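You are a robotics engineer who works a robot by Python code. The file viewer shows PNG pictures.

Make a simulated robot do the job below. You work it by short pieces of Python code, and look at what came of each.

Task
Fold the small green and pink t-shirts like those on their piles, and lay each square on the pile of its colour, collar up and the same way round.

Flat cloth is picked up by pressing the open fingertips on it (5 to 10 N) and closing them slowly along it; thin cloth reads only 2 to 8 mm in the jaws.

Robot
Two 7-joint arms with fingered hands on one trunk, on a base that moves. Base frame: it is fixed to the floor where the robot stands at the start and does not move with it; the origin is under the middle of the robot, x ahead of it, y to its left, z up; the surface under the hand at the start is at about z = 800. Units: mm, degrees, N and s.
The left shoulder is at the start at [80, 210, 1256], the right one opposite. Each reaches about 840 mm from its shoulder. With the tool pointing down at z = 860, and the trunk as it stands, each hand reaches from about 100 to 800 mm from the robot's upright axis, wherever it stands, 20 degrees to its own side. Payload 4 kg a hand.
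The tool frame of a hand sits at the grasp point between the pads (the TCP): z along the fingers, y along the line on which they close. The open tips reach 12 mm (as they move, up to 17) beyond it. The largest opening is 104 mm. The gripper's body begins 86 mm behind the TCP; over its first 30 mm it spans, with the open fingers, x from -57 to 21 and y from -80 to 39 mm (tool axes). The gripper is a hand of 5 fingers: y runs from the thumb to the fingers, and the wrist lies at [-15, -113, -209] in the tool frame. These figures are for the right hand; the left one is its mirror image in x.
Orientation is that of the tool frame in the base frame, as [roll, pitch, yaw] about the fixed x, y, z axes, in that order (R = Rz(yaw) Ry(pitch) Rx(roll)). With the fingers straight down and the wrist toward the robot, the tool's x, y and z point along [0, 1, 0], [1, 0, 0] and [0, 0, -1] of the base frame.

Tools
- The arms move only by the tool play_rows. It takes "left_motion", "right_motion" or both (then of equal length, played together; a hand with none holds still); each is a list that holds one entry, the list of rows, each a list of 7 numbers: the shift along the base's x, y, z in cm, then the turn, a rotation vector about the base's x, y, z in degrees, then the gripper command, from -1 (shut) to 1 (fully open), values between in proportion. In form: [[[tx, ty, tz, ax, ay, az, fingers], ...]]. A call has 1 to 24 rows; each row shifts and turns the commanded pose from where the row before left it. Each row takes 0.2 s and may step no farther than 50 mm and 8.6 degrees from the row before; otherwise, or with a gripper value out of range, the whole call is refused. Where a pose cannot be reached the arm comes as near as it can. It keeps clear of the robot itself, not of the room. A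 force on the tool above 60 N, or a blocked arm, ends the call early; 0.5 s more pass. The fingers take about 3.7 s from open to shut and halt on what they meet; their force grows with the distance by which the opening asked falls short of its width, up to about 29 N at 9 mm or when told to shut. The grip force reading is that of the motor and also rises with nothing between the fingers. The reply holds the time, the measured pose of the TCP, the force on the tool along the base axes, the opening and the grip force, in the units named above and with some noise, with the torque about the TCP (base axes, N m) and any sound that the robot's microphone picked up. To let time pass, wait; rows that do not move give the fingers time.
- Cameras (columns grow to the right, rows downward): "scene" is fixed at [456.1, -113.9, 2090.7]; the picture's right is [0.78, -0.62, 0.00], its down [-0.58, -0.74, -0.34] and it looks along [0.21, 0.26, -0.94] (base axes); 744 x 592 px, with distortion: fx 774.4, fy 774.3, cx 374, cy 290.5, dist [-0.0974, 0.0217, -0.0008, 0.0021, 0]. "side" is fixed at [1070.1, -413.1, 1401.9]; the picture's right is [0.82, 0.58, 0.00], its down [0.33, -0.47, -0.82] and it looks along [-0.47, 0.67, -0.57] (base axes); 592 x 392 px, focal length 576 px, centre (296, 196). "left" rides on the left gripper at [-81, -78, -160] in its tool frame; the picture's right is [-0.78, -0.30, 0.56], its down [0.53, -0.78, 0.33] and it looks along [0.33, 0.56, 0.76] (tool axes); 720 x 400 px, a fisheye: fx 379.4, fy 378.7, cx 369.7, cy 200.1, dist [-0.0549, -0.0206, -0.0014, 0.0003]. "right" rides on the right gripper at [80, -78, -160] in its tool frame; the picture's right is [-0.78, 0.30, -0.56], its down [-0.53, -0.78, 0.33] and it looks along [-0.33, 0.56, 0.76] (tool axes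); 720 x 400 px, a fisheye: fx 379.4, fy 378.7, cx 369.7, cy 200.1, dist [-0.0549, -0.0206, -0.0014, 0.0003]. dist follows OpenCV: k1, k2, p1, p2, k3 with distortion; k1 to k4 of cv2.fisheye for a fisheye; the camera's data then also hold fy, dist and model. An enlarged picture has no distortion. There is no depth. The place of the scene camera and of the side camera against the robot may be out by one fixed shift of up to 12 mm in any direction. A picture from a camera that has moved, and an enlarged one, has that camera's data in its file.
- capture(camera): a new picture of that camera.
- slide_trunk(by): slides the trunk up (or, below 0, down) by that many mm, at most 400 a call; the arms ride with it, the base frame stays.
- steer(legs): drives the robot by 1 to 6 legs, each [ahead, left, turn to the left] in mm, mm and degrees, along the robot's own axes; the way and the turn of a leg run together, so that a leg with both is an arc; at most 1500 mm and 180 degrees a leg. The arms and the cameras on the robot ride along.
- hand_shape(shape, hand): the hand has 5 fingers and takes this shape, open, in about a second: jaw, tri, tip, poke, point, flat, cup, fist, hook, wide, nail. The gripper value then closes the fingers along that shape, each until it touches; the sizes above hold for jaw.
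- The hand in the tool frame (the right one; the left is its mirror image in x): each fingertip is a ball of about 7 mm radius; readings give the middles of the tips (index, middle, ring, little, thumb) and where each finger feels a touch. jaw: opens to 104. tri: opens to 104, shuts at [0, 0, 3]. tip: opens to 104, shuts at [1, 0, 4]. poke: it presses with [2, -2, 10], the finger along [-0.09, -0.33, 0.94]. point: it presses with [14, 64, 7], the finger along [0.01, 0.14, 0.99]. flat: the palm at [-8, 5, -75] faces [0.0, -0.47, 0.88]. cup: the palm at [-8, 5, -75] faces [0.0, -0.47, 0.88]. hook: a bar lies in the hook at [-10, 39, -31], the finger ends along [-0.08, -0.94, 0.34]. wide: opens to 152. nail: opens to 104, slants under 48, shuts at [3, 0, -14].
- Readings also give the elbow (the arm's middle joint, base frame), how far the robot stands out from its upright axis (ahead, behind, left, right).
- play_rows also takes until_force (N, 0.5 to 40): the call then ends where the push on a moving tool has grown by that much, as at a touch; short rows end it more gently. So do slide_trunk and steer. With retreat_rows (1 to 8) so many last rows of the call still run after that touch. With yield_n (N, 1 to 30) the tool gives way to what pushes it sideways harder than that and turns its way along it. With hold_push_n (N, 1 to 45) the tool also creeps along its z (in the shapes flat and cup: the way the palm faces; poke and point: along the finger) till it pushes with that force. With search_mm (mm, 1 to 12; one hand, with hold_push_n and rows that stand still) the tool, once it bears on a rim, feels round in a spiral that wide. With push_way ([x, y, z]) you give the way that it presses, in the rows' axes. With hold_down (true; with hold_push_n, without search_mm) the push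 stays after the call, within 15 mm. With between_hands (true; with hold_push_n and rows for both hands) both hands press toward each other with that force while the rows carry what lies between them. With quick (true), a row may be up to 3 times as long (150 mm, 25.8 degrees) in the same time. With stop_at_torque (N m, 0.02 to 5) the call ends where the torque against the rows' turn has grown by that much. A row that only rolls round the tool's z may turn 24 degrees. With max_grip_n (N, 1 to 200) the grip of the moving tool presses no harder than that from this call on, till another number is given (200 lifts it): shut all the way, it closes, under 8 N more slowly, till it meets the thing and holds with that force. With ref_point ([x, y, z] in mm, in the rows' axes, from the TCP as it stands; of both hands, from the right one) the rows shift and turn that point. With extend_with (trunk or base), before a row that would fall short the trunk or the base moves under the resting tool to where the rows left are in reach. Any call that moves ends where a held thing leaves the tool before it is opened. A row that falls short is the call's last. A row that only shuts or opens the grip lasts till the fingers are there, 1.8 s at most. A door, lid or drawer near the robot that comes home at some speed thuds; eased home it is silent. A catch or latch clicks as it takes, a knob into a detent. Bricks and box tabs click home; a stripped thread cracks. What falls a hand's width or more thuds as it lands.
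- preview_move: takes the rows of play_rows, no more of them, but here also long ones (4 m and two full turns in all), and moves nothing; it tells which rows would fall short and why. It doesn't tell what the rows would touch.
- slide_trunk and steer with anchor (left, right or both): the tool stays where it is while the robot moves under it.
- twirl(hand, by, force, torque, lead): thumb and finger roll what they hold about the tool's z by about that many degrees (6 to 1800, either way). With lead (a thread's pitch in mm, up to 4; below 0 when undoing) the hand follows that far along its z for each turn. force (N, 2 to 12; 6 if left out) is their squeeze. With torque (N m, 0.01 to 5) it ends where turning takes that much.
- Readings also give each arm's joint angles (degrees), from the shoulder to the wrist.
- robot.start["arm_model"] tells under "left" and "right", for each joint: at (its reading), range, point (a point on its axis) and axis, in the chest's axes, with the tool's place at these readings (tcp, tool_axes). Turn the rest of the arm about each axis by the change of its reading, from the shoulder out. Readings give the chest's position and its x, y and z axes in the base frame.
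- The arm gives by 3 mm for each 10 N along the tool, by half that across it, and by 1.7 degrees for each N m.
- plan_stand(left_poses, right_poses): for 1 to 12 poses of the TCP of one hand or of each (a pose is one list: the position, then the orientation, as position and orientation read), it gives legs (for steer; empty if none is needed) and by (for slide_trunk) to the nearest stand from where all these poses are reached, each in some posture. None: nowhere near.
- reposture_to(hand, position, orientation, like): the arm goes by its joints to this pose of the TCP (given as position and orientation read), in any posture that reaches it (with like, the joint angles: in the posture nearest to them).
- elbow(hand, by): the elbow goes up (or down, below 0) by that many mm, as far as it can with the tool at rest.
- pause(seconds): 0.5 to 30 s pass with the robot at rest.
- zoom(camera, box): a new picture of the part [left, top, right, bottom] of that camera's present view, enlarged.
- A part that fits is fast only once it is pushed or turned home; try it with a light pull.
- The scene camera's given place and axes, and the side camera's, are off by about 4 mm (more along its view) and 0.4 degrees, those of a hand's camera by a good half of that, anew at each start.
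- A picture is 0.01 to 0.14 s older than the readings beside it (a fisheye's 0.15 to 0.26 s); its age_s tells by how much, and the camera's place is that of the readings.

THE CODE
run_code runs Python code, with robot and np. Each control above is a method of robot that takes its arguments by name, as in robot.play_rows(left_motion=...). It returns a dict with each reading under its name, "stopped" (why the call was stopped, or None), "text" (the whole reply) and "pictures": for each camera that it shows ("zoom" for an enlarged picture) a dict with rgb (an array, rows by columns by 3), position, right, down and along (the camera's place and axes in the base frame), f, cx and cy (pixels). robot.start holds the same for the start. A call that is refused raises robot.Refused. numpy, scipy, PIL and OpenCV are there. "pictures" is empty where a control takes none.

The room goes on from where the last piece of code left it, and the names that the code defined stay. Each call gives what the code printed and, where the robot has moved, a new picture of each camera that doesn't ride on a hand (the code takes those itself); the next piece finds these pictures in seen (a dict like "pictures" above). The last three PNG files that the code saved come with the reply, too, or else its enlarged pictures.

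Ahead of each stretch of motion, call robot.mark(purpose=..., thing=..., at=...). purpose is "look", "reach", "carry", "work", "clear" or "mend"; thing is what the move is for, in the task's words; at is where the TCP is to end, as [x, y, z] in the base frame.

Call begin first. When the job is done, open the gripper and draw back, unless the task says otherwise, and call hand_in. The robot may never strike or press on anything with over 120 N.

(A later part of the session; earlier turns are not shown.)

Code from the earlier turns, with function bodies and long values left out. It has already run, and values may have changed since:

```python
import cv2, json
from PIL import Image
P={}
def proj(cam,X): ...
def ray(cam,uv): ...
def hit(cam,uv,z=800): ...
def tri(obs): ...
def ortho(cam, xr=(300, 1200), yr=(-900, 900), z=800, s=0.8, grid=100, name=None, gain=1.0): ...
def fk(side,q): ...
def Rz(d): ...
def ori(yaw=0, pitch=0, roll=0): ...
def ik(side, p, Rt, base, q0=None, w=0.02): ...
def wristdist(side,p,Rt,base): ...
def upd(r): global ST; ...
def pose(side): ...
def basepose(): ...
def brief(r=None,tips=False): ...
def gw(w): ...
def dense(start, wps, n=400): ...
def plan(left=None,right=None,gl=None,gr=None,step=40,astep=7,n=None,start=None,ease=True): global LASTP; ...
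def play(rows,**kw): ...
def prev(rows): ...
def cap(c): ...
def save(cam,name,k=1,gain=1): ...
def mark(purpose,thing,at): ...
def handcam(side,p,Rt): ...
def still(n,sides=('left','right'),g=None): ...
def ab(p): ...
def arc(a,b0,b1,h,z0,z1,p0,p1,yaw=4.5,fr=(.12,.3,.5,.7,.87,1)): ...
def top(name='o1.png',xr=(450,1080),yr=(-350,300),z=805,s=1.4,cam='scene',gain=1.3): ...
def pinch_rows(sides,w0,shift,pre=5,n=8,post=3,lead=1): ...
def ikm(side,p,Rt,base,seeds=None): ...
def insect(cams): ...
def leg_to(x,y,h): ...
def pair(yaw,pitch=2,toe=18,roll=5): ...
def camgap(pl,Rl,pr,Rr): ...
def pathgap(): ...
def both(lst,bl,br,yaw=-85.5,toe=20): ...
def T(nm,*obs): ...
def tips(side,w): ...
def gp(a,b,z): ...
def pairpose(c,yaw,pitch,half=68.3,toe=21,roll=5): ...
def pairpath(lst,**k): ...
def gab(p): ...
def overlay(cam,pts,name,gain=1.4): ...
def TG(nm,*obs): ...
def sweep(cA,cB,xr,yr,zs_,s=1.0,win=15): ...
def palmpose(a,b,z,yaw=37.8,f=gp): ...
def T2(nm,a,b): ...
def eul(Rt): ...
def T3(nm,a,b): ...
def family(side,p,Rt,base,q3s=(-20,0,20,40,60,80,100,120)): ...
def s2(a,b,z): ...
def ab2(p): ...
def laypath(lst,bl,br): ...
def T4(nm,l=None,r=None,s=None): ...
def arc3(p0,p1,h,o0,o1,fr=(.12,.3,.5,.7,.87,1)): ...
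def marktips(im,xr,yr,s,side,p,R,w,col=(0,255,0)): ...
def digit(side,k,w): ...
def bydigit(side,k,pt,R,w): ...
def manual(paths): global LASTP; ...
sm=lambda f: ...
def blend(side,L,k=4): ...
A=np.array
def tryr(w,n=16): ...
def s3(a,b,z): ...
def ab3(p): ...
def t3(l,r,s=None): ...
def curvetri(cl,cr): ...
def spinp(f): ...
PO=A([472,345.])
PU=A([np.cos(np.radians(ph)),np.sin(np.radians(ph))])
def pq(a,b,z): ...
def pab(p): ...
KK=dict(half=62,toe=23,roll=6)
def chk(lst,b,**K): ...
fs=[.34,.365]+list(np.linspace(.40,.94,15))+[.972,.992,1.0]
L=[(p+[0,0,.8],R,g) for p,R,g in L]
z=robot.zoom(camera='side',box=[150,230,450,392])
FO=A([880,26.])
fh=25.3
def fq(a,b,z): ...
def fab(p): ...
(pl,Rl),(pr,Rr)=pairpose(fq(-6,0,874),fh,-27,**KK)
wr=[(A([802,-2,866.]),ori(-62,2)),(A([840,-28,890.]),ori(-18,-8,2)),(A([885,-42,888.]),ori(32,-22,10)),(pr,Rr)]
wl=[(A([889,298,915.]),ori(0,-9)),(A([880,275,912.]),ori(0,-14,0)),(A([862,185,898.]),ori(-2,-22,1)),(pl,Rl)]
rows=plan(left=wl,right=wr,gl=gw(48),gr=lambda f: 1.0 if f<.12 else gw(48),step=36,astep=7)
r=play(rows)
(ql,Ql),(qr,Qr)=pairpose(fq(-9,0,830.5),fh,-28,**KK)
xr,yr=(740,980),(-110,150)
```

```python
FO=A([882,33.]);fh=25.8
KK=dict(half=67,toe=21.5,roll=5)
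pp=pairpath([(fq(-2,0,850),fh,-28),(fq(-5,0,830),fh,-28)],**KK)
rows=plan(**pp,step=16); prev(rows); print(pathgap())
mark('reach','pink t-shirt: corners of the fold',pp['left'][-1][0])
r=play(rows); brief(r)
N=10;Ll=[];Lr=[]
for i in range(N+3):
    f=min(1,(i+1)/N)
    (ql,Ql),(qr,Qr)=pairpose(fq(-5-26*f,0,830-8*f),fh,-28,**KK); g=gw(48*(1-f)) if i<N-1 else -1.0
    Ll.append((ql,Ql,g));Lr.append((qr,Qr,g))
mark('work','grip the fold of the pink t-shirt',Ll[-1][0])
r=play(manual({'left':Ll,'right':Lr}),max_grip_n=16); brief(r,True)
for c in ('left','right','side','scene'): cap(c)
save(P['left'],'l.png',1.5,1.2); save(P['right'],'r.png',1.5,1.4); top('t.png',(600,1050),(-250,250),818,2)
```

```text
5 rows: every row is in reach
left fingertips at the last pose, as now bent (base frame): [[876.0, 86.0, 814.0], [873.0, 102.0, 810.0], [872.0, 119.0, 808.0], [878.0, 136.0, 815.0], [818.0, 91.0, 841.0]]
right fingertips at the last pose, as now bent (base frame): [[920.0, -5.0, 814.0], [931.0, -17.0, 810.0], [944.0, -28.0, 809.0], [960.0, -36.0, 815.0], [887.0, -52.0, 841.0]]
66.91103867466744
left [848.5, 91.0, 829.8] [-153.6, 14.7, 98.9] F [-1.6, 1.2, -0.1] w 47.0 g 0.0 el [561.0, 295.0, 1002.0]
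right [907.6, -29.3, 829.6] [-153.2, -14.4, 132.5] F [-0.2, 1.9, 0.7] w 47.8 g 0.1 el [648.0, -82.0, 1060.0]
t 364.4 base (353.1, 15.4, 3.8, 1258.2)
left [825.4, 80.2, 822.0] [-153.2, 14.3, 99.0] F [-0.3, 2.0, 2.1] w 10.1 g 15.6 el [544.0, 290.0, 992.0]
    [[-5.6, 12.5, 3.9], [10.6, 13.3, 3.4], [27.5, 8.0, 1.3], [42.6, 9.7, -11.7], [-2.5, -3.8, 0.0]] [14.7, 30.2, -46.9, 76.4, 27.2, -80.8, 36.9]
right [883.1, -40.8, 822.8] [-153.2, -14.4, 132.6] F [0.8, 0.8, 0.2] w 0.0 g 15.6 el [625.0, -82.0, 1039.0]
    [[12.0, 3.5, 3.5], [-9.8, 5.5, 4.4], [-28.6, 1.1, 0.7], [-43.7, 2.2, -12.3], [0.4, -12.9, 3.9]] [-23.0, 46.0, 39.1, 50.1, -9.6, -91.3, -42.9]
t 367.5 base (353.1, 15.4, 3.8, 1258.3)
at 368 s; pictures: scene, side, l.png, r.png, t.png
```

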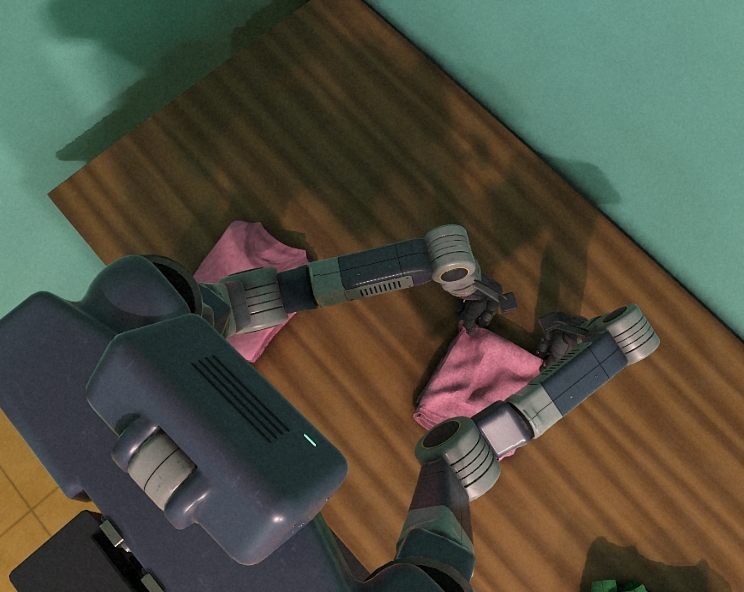

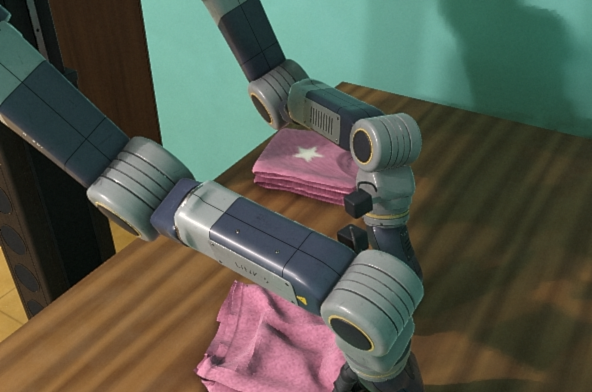

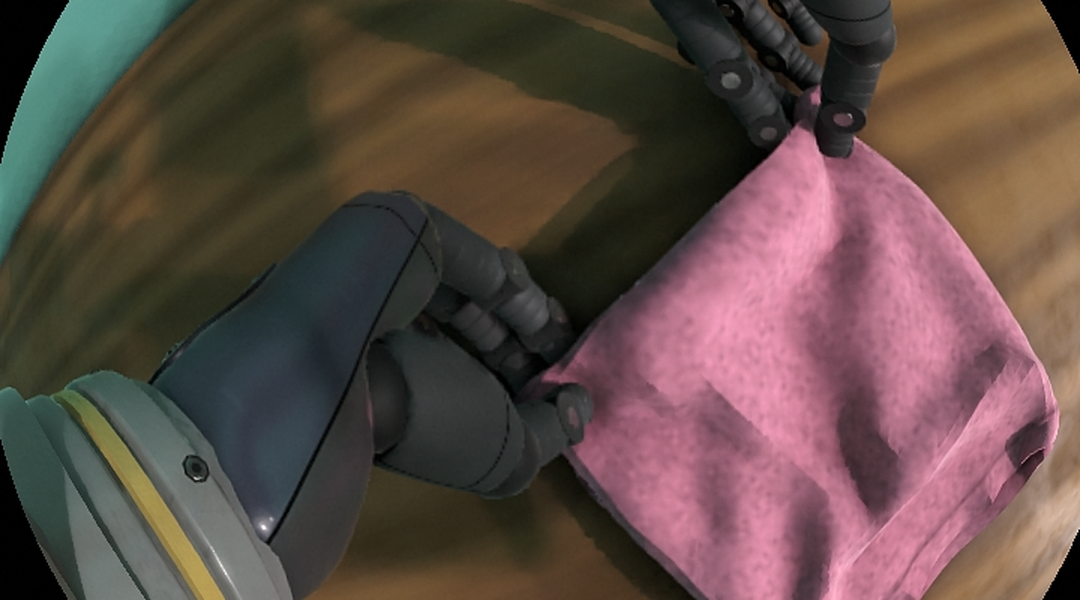

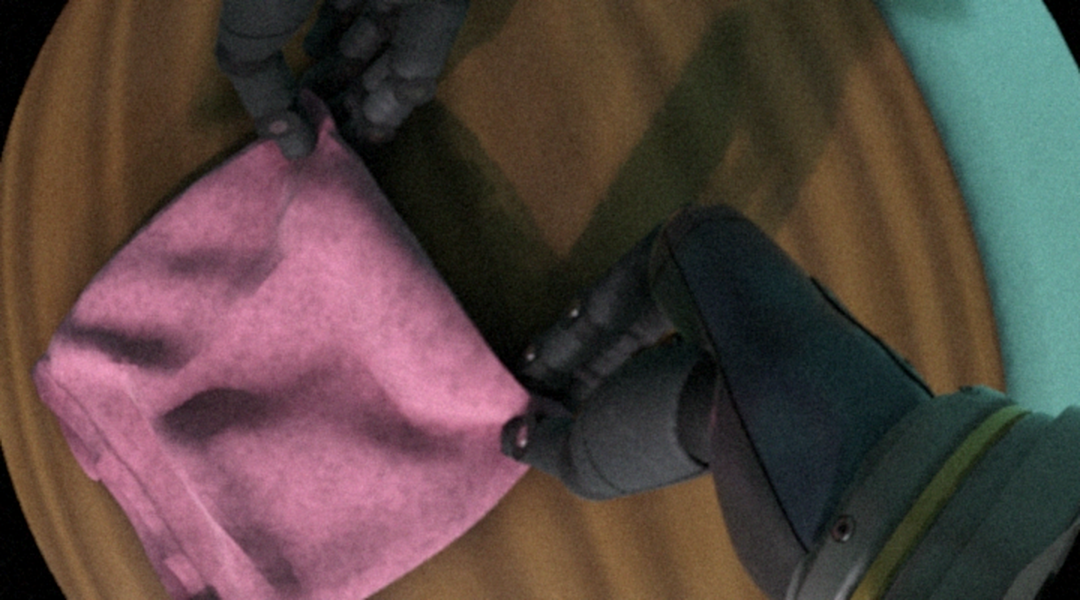

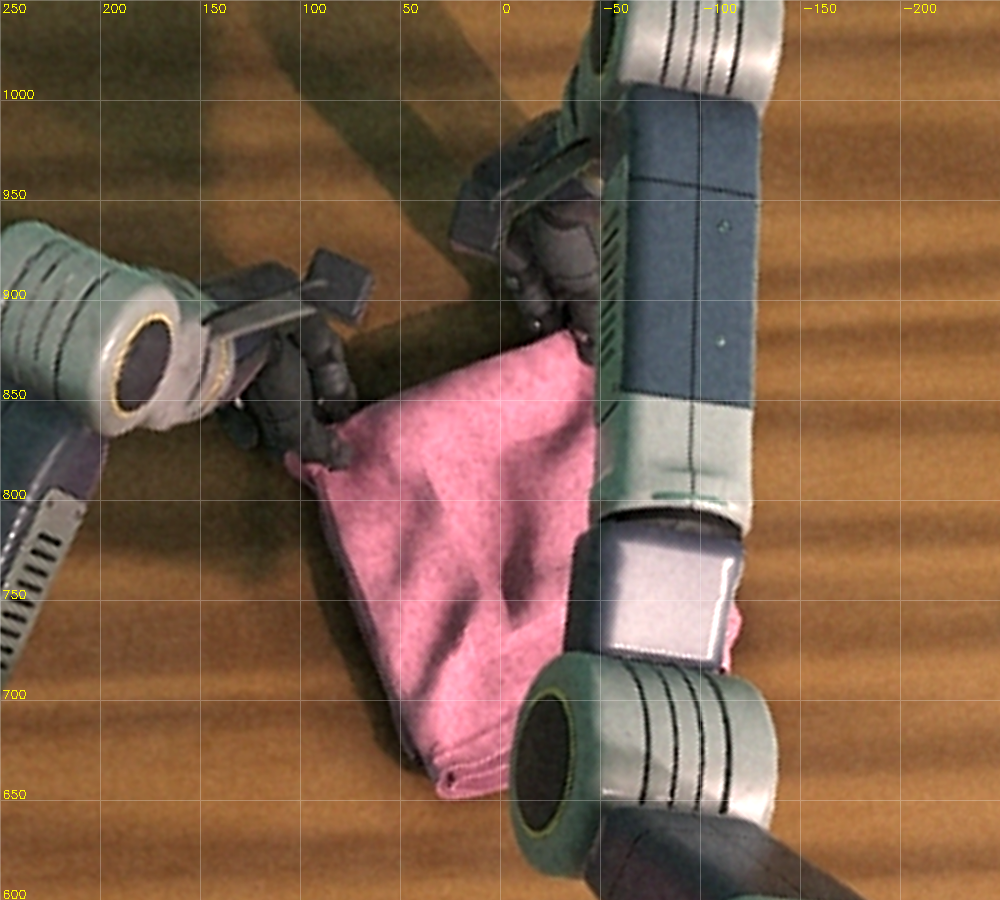

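```python
z=robot.zoom(camera='left',box=[470,20,620,150]); a=np.clip(z['pictures']['zoom']['rgb']*1.8,0,255).astype(np.uint8)
z=robot.zoom(camera='right',box=[300,210,430,340]); b=np.clip(z['pictures']['zoom']['rgb']*1.8,0,255).astype(np.uint8)
Image.fromarray(np.hstack([a,b])).save('r.png')
z=robot.zoom(camera='right',box=[140,20,290,150]); a=np.clip(z['pictures']['zoom']['rgb']*2.0,0,255).astype(np.uint8)
z=robot.zoom(camera='left',box=[300,200,430,330]); b=np.clip(z['pictures']['zoom']['rgb']*1.8,0,255).astype(np.uint8)
Image.fromarray(np.hstack([a,b])).save('l.png')
print(r['text'])
```

```text
t: 367.5
left_position: [825.4, 80.2, 822.0]
left_orientation: [-153.2, 14.3, 99.0]
left_ft_force: [-0.3, 2.0, 2.1]
left_mean force: [-0.2, 1.86, 2.13]
left_wrist_torque: [-0.43, -0.1, 0.05]
left_width: 10.1
left_finger_force: 15.6
left_shape: jaw
left_fingertips: [[-5.6, 12.5, 3.9], [10.6, 13.3, 3.4], [27.5, 8.0, 1.3], [42.6, 9.7, -11.7], [-2.5, -3.8, 0.0]]
left_joint angles: [14.7, 30.2, -46.9, 76.4, 27.2, -80.8, 36.9]
left_elbow: [544.0, 290.0, 992.0]
right_position: [883.1, -40.8, 822.8]
right_orientation: [-153.2, -14.4, 132.6]
right_ft_force: [0.8, 0.8, 0.2]
right_mean force: [0.81, 1.14, 0.24]
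right_wrist_torque: [0.07, 0.33, 0.08]
right_width: 0.0
right_finger_force: 15.6
right_shape: jaw
right_fingertips: [[12.0, 3.5, 3.5], [-9.8, 5.5, 4.4], [-28.6, 1.1, 0.7], [-43.7, 2.2, -12.3], [0.4, -12.9, 3.9]]
right_joint angles: [-23.0, 46.0, 39.1, 50.1, -9.6, -91.3, -42.9]
right_elbow: [625.0, -82.0, 1039.0]
left joints allow a turn about the tool's z of: [100.0, -100.0]
right joints allow a turn about the tool's z of: [110.0, -40.0]
trunk travel left (down, up): [-634.0, 206.0]
robot x, y, heading: [353.1, 15.4, 3.8]
stands out: [620.0, 270.0, 330.0, 290.0]
chest position: [356.6, 16.4, 1258.3]
chest axes: [[0.9972, 0.0745, -0.0028], [-0.0745, 0.9972, -0.0002], [0.0027, 0.0004, 1.0]]
at 368 s; pictures: r.png, l.png
```

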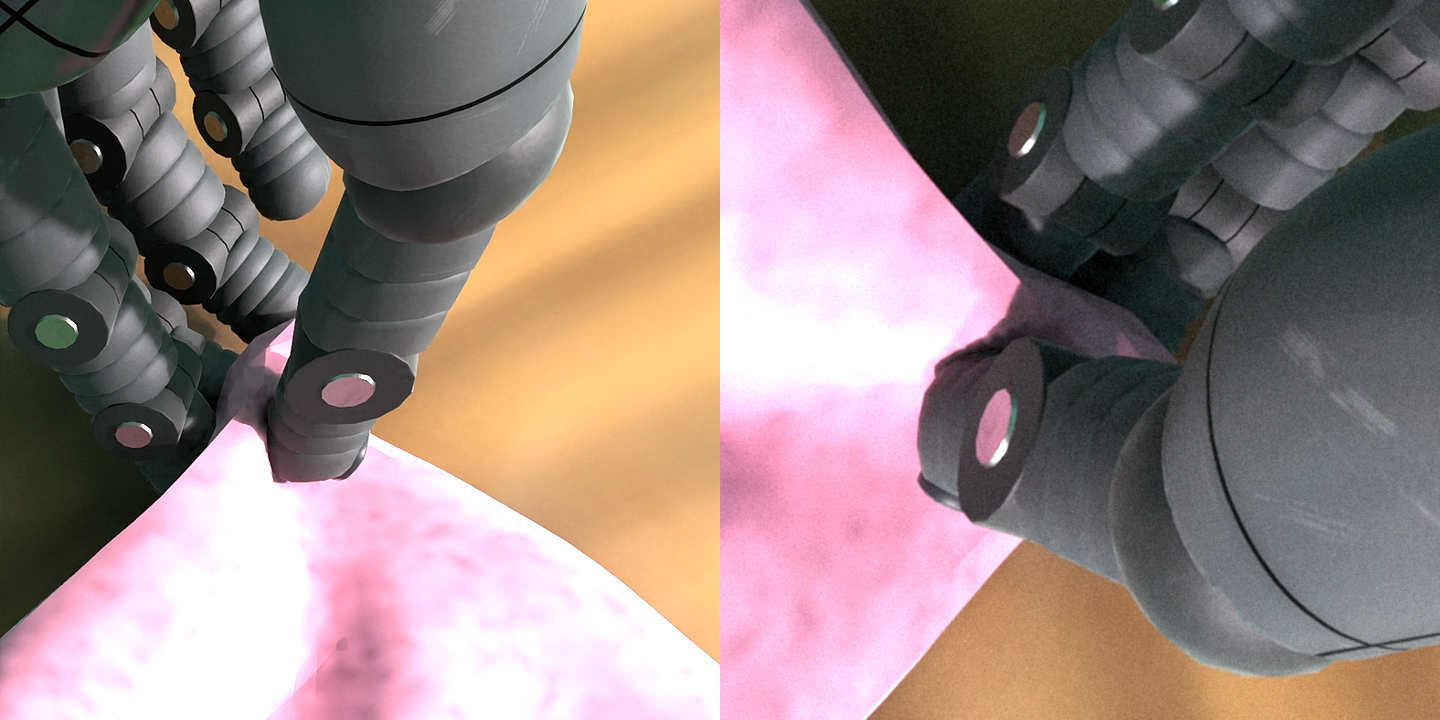

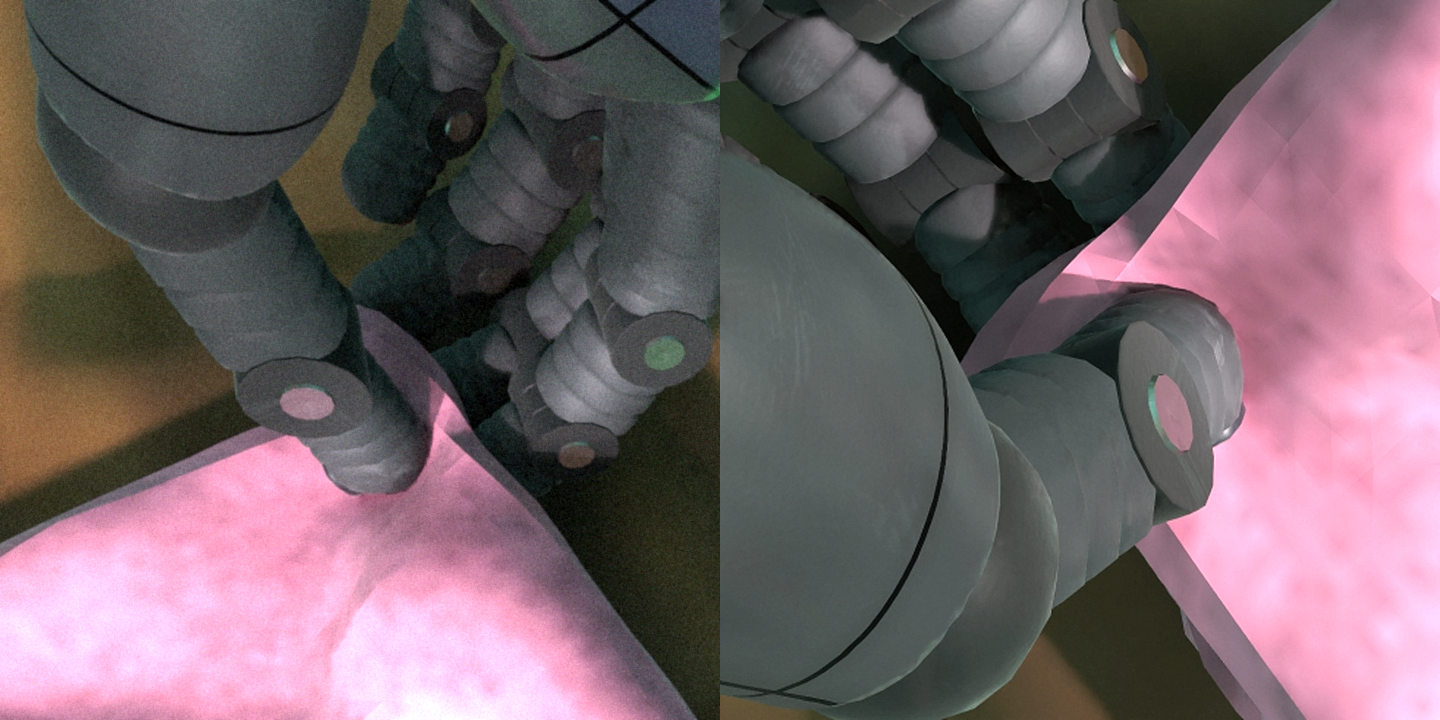

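```python
pp=pairpath([(fq(-34,0,850),fh,-25),(fq(-45,0,905),fh,-15),(fq(-60,0,960),fh-1,-4)],**KK)
rows=plan(**pp,step=22); prev(rows); print(pathgap())
mark('carry','pink t-shirt to its pile',pp['left'][-1][0])
r=play(rows); brief(r,True)
for c in ('left','right','side','scene'): cap(c)
save(P['left'],'l.png',1.5,1.3); save(P['right'],'r.png',1.5,1.5)
```

```text
8 rows: every row is in reach
left fingertips at the last pose, as now bent (base frame): [[813.0, 63.0, 956.0], [812.0, 80.0, 954.0], [805.0, 97.0, 955.0], [807.0, 112.0, 966.0], [796.0, 66.0, 960.0]]
right fingertips at the last pose, as now bent (base frame): [[852.0, -45.0, 956.0], [868.0, -57.0, 953.0], [877.0, -72.0, 955.0], [890.0, -82.0, 966.0], [847.0, -63.0, 956.0]]
67.120791542639
left [800.4, 68.3, 959.7] [-175.7, 6.6, 93.7] F [-0.5, -0.5, -0.4] w 7.8 g 15.8 el [549.0, 291.0, 995.0]
    [[-5.6, 12.5, 3.9], [12.4, 11.1, 3.6], [27.6, 5.5, 0.8], [43.1, 7.9, -12.0], [-2.6, -4.3, 1.0]] [13.6, 30.7, -54.1, 108.0, 7.5, -97.1, 47.1]
right [855.8, -54.0, 960.0] [-176.1, -6.6, 136.0] F [-0.5, 2.4, -1.6] w 0.0 g 15.8 el [574.0, -68.0, 1013.0]
    [[1.7, 5.0, 4.1], [-10.4, 5.3, 5.2], [-28.6, 1.1, 0.7], [-43.7, 2.2, -12.3], [-2.5, -11.8, 3.7]] [-34.5, 37.7, 46.7, 95.1, 2.8, -105.5, -48.2]
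t 370.9 base (353.1, 15.4, 3.8, 1258.5)
at 371 s; pictures: scene, side, l.png, r.png
```

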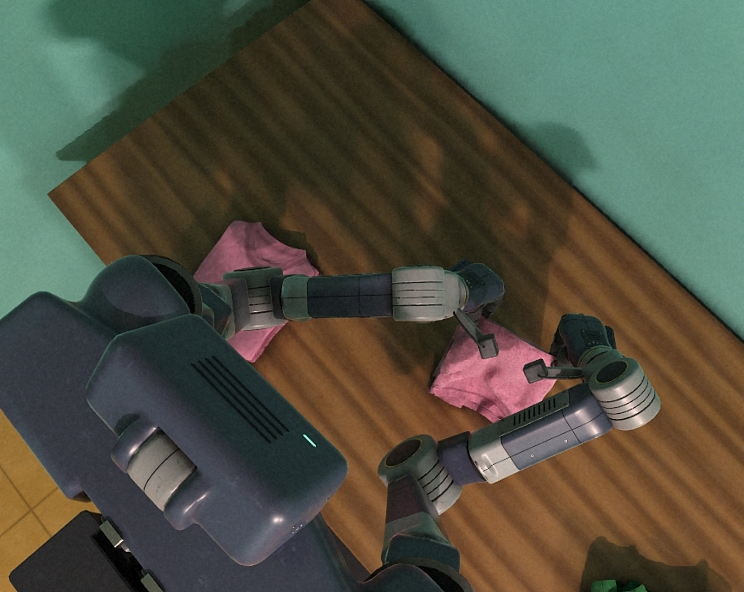

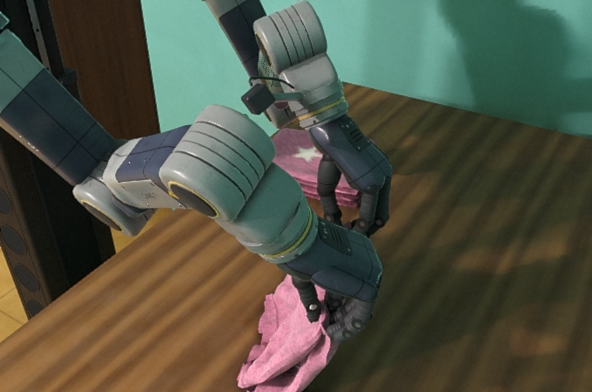

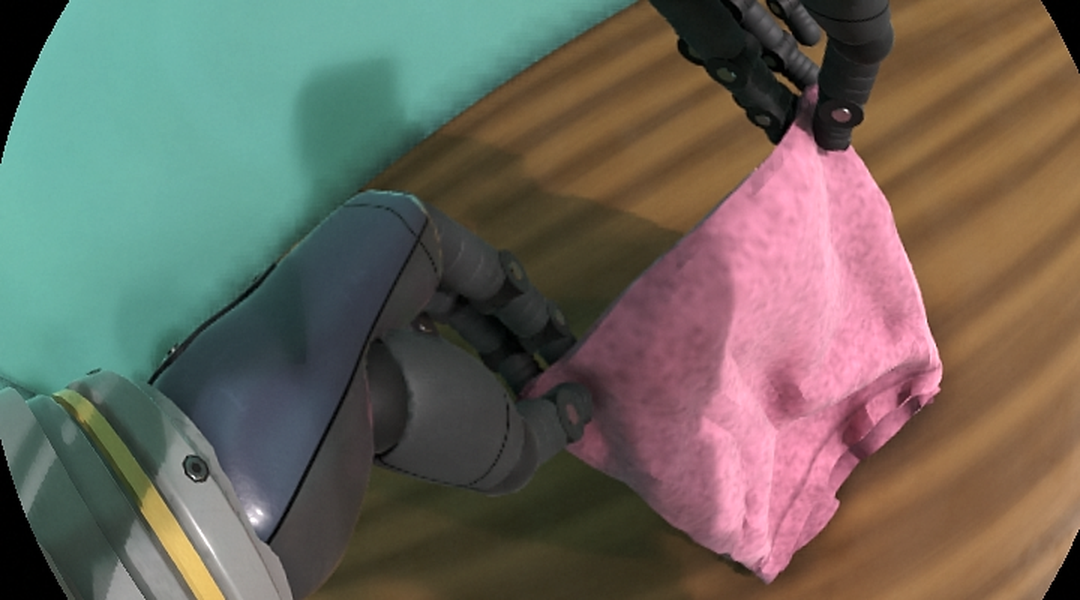

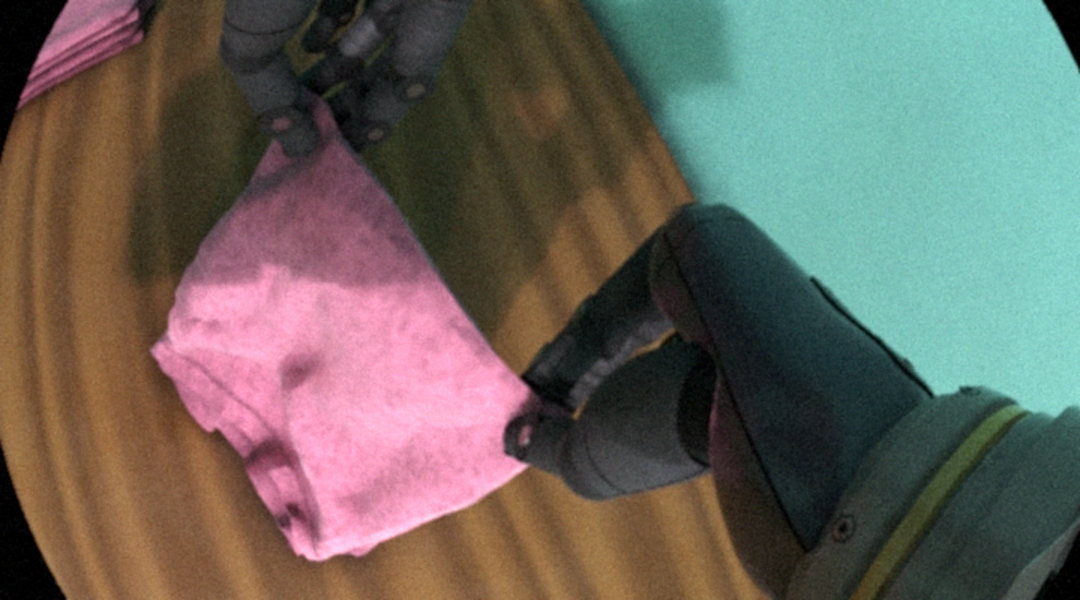

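```python
def emu(lst,stand):
    b=basepose(); dh=b[2]-stand[2]; Q=Rz(dh)
    return [(Q@(np.asarray(c)-[stand[0],stand[1],0])+[b[0],b[1],0],y+dh,p) for c,y,p in lst]
lay=[(pq(290,0,1066),18,15),(pq(220,0,1040),18,15),(pq(145,0,1024),18,20),(pq(82,0,988),18,24),(pq(44,0,948),18,27),(pq(18,0,902),18,29),(pq(9,0,872),18,30),(pq(-30,0,880),18,25),(pq(-40,0,930),18,15)]
for back in (370,400,430):
    st=(*(PO-back*PU),18.)
    lift=[(fq(-62,0,1020),22,6),(fq(-35,0,1075),15,13)]+emu([(pq(250,0,1108),18,15)],st)
    pp=pairpath(lift+emu(lay,st),**KK); rows=plan(**pp,step=45,ease=False); print(back,np.round(st),np.round(lift[-1][0])); prev(rows)
```

```text
370 [120. 231.  18.] [ 972.   56. 1108.]
19 rows: every row is in reach
left fingertips at the last pose, as now bent (base frame): [[688.0, 94.0, 929.0], [693.0, 112.0, 929.0], [692.0, 129.0, 931.0], [695.0, 144.0, 944.0], [673.0, 104.0, 928.0]]
right fingertips at the last pose, as now bent (base frame): [[692.0, -25.0, 927.0], [698.0, -36.0, 926.0], [701.0, -54.0, 929.0], [705.0, -68.0, 942.0], [679.0, -36.0, 923.0]]
400 [ 92. 221.  18.] [1002.   58. 1108.]
20 rows: every row is in reach
left fingertips at the last pose, as now bent (base frame): [[718.0, 96.0, 929.0], [723.0, 114.0, 929.0], [722.0, 131.0, 931.0], [725.0, 145.0, 944.0], [703.0, 105.0, 928.0]]
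right fingertips at the last pose, as now bent (base frame): [[721.0, -23.0, 927.0], [728.0, -34.0, 926.0], [730.0, -52.0, 929.0], [735.0, -66.0, 942.0], [708.0, -34.0, 923.0]]
430 [ 63. 212.  18.] [1032.   60. 1108.]
21 rows: every row is in reach
left fingertips at the last pose, as now bent (base frame): [[748.0, 98.0, 929.0], [753.0, 116.0, 929.0], [752.0, 133.0, 931.0], [755.0, 148.0, 944.0], [733.0, 108.0, 928.0]]
right fingertips at the last pose, as now bent (base frame): [[752.0, -21.0, 927.0], [758.0, -32.0, 926.0], [760.0, -50.0, 929.0], [765.0, -64.0, 942.0], [738.0, -32.0, 923.0]]
at 371 s; pictures: scene, side
```

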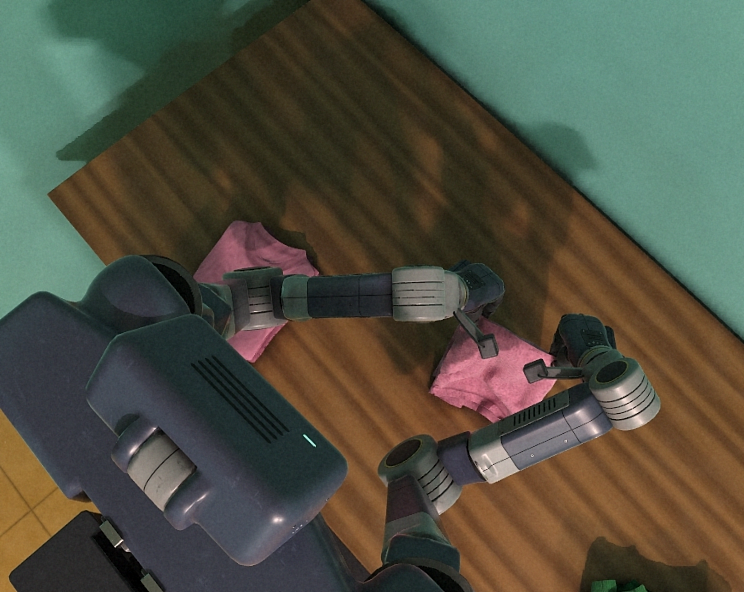

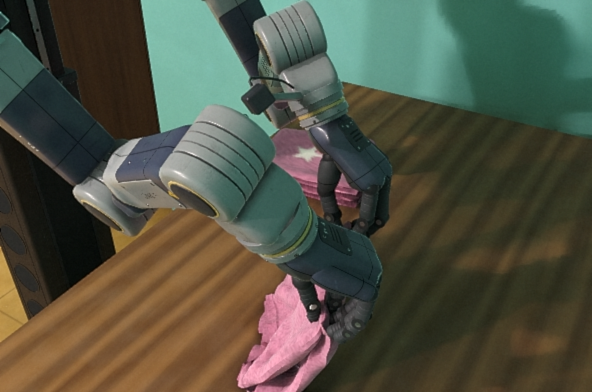

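```python
im=ortho(P['scene'],(-400,800),(-400,1000),0,.7,100,None,1.5); Image.fromarray(im).save('t.png')
save(P['side'],'s.png',2,1.6)
im=ortho(P['scene'],(420,740),(220,540),841,3,20,None,1.5)
for poly in ([pq(0,-86,0),pq(211,-86,0),pq(211,86,0),pq(0,86,0)],):
    cv2.polylines(im,[A([[(540-p[1])*3,(740-p[0])*3] for p in poly]).round().astype(np.int32)],True,(0,255,0),1)
Image.fromarray(im).save('p.png')
```

```text
at 371 s; pictures: t.png, s.png, p.png
```

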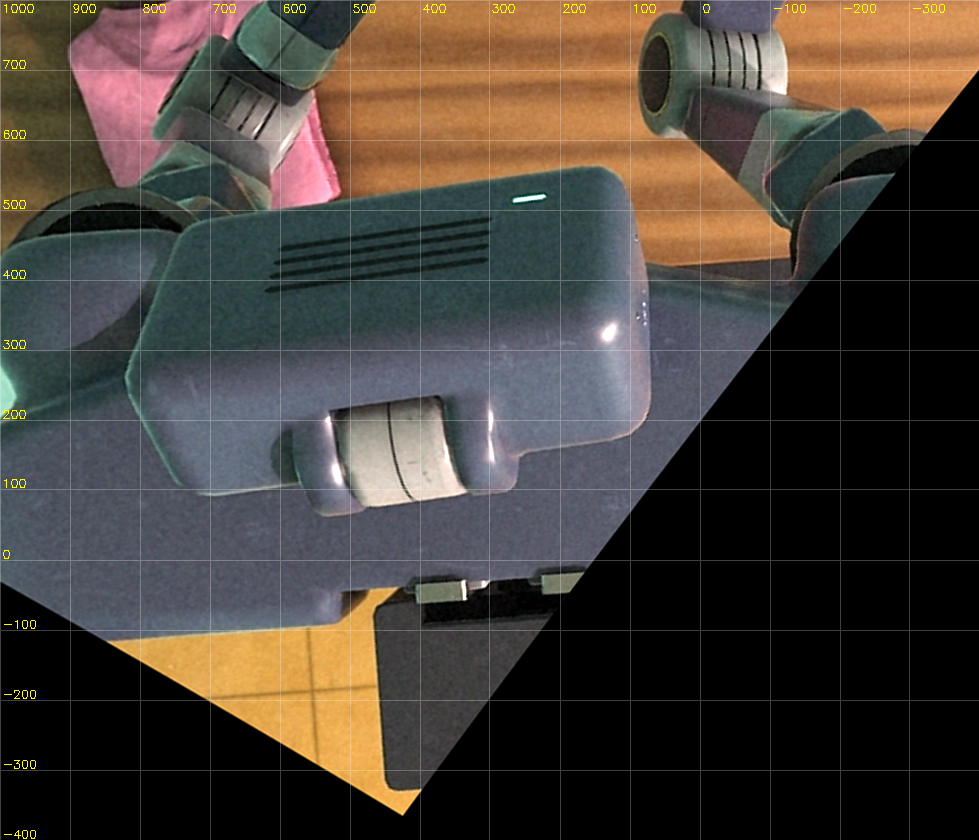

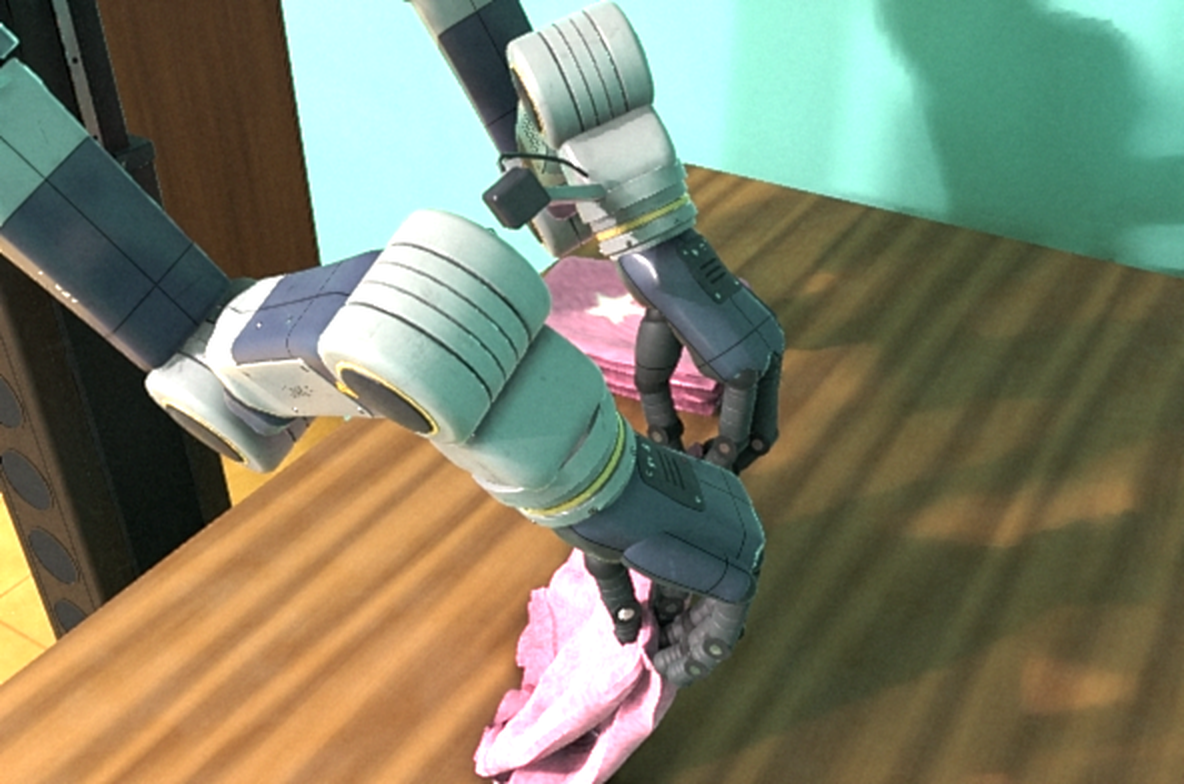

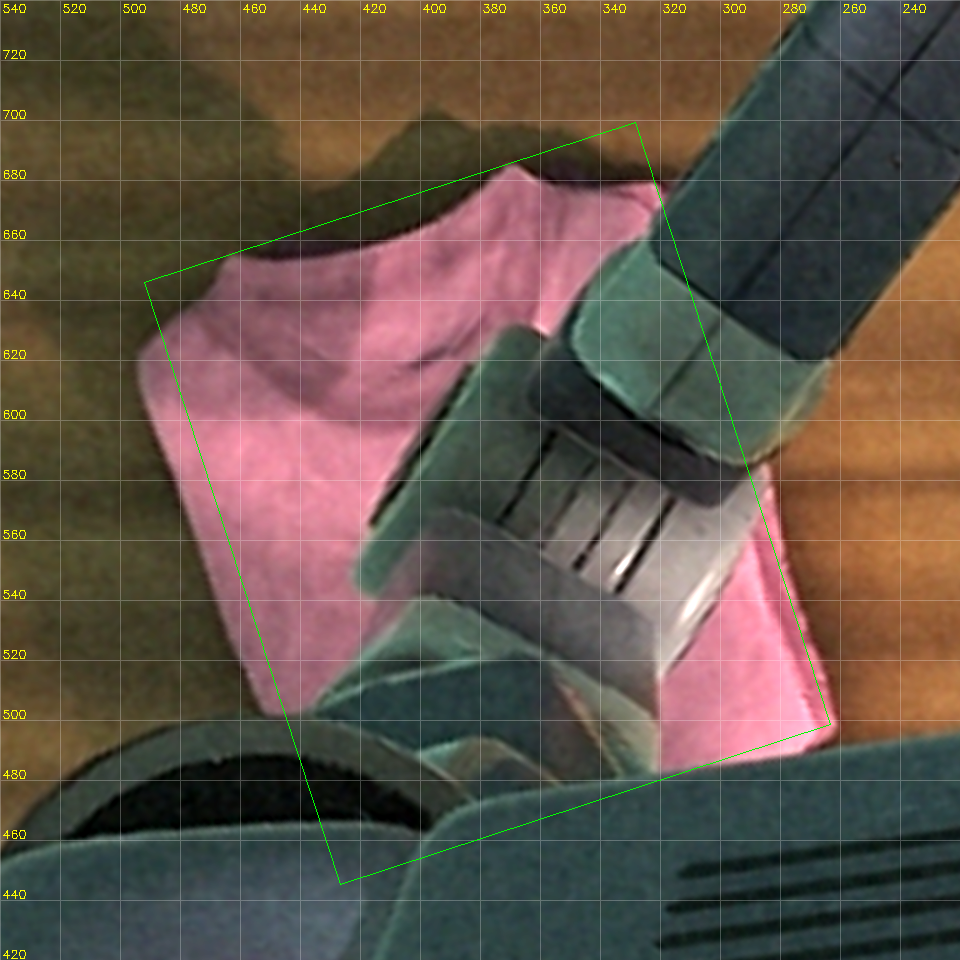

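```python
st=(*(PO-380*PU+A([0,-3])),18.)
lift=[(fq(-62,0,1020),22,6),(fq(-35,0,1075),15,13)]+emu([(pq(250,-3,1108),18,15)],st)
pp=pairpath(lift,**KK); rows=plan(**pp,step=24); prev(rows); print(pathgap())
mark('carry','pink t-shirt to its pile',pp['left'][-1][0])
r=play(rows); brief(r,True)
for c in ('left','right','side','scene'): cap(c)
save(P['left'],'l.png',1.5,1.3); save(P['right'],'r.png',1.5,1.5); save(P['side'],'s.png',2,1.2)
```

```text
14 rows: every row is in reach
left fingertips at the last pose, as now bent (base frame): [[989.0, 114.0, 1107.0], [993.0, 132.0, 1107.0], [992.0, 149.0, 1109.0], [995.0, 163.0, 1122.0], [974.0, 123.0, 1106.0]]
right fingertips at the last pose, as now bent (base frame): [[992.0, -5.0, 1105.0], [999.0, -16.0, 1104.0], [1001.0, -34.0, 1107.0], [1005.0, -49.0, 1120.0], [979.0, -16.0, 1101.0]]
67.18634629509894
left [977.8, 124.5, 1108.2] [165.8, -0.5, 71.8] F [-3.4, 0.0, 0.2] w 7.7 g 15.6 el [646.0, 329.0, 1089.1]
    [[-5.6, 12.5, 3.9], [12.4, 11.1, 3.6], [27.6, 5.5, 0.8], [43.1, 7.9, -12.0], [-3.0, -3.5, 1.2]] [15.9, 58.6, -40.4, 86.3, 30.9, -78.2, 13.1]
right [988.1, -9.4, 1107.9] [165.9, 0.8, 115.8] F [-0.1, 0.6, 0.0] w 0.0 g 16.3 el [632.0, -26.0, 1084.0]
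    [[1.7, 5.0, 4.1], [-10.4, 5.3, 5.2], [-28.6, 1.1, 0.7], [-43.7, 2.2, -12.3], [-3.6, -12.0, 3.7]] [-34.4, 57.3, 37.9, 86.9, -12.5, -85.9, -30.3]
t 374.3 base (353.1, 15.4, 3.8, 1258.6)
at 376 s; pictures: scene, side, l.png, r.png, s.png
```

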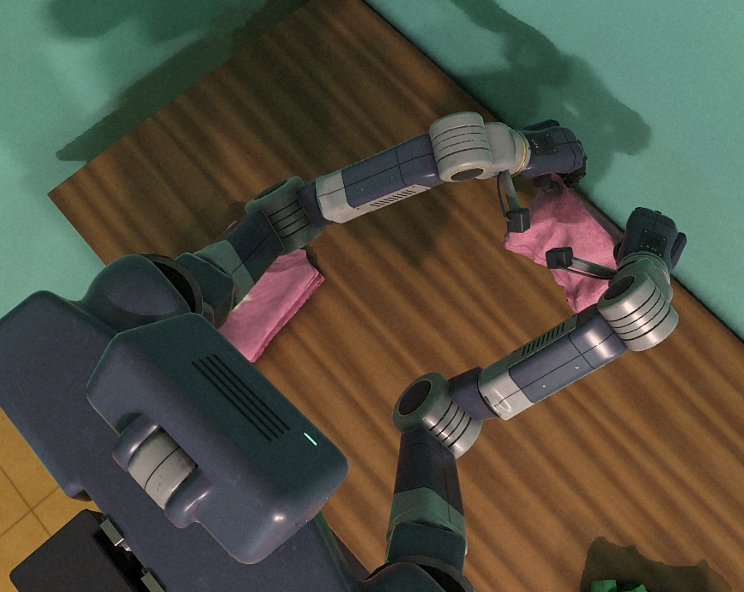

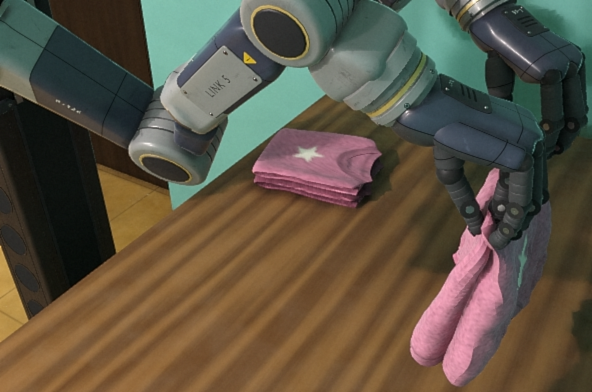

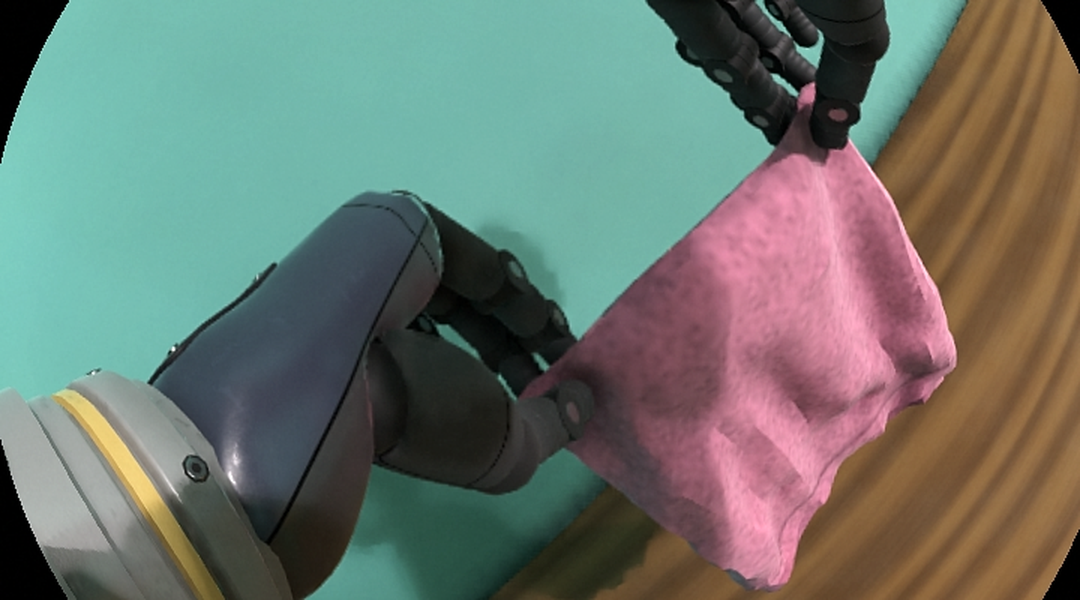

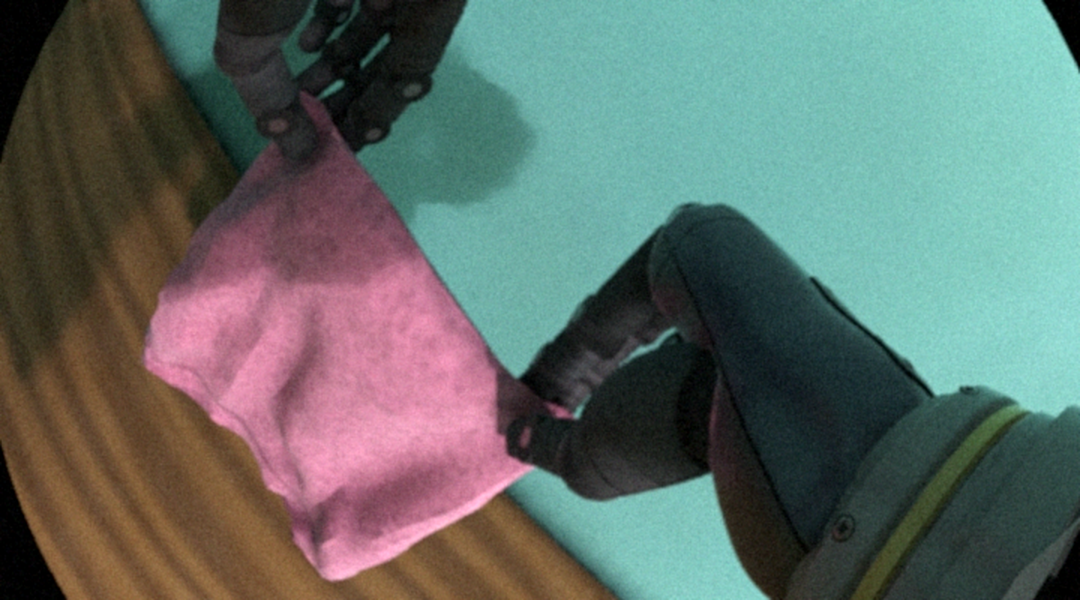

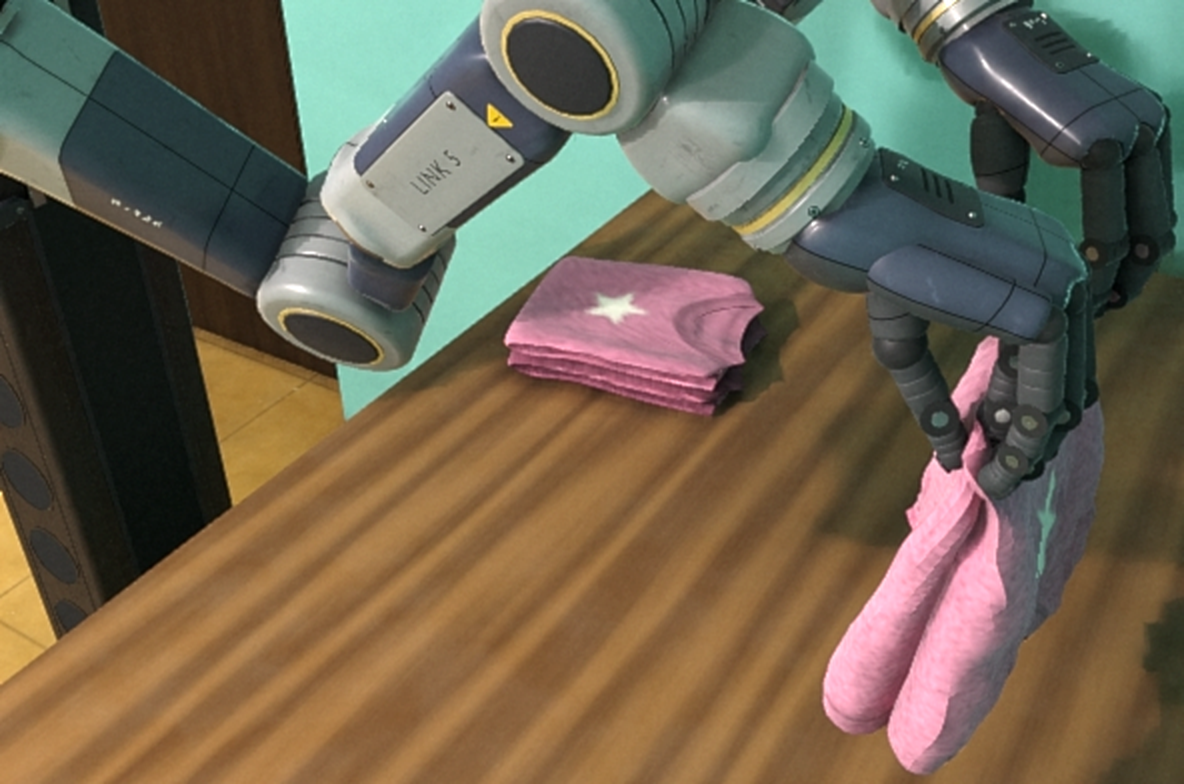

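```python
for nm,l,r_ in(('hem left',(775,587),(147,360)),('hem right',(950,372),(335,578))):
    X,res=tri([(P['left'],A(l)/1.5),(P['right'],A(r_)/1.5)]); print(nm,X.round(),np.round(res,1))
for zz in (880,900,920): print(zz,hit(P['side'],(460,386),zz).round(),hit(P['side'],(425,366),zz).round())
leg=leg_to(*st); print(st,leg)
```

```text
hem left [934. 143. 911.] [1.8 1.8]
hem right [962. -37. 870.] [2.2 2.2]
880 [989.   9. 880.] [947.  12. 880.]
900 [992.  -7. 900.] [951.  -4. 900.]
920 [995. -23. 920.] [956. -21. 920.]
(np.float64(110.59852380784167), np.float64(224.57354213752), 18.0) [-199.08179156351719, 251.89989733384047, 14.199999999999989]
at 376 s; pictures: none, as the robot has not moved
```

```python
mark('carry','pink t-shirt to its pile',pq(250,0,1108))
r=upd(robot.steer(legs=[leg])); brief(r,True)
for c in ('left','right','side','scene'): cap(c)
save(P['left'],'l.png',1.5,1.3); save(P['right'],'r.png',1.5,1.5); save(P['side'],'s.png',2,1.2)
print(pab(pose('left')[0]),pab(pose('right')[0]))
```

```text
left [688.8, 482.3, 1107.9] [165.7, -0.5, 85.8] F [-0.2, -1.9, 1.3] w 7.7 g 16.1 el [317.0, 600.0, 1089.0]
    [[-5.6, 14.6, 4.1], [12.4, 11.1, 3.6], [27.6, 5.5, 0.8], [43.1, 7.9, -12.0], [-2.3, -4.4, 1.1]] [15.9, 58.5, -40.4, 86.4, 30.8, -78.1, 13.1]
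right [730.6, 354.8, 1107.9] [166.1, 0.8, 129.8] F [-0.4, 1.6, 0.9] w 0.0 g 16.0 el [389.0, 253.0, 1084.0]
    [[1.7, 5.0, 4.1], [-10.4, 5.3, 5.2], [-28.6, 1.1, 0.7], [-43.7, 2.2, -12.3], [-2.1, -12.0, 3.6]] [-34.4, 57.4, 37.9, 86.8, -12.6, -86.0, -30.2]
t 378.9 base (109.9, 228.1, 18.3, 1258.6)
[248.6  63.6] [249.  -70.6]
at 381 s; pictures: scene, side, l.png, r.png, s.png
```

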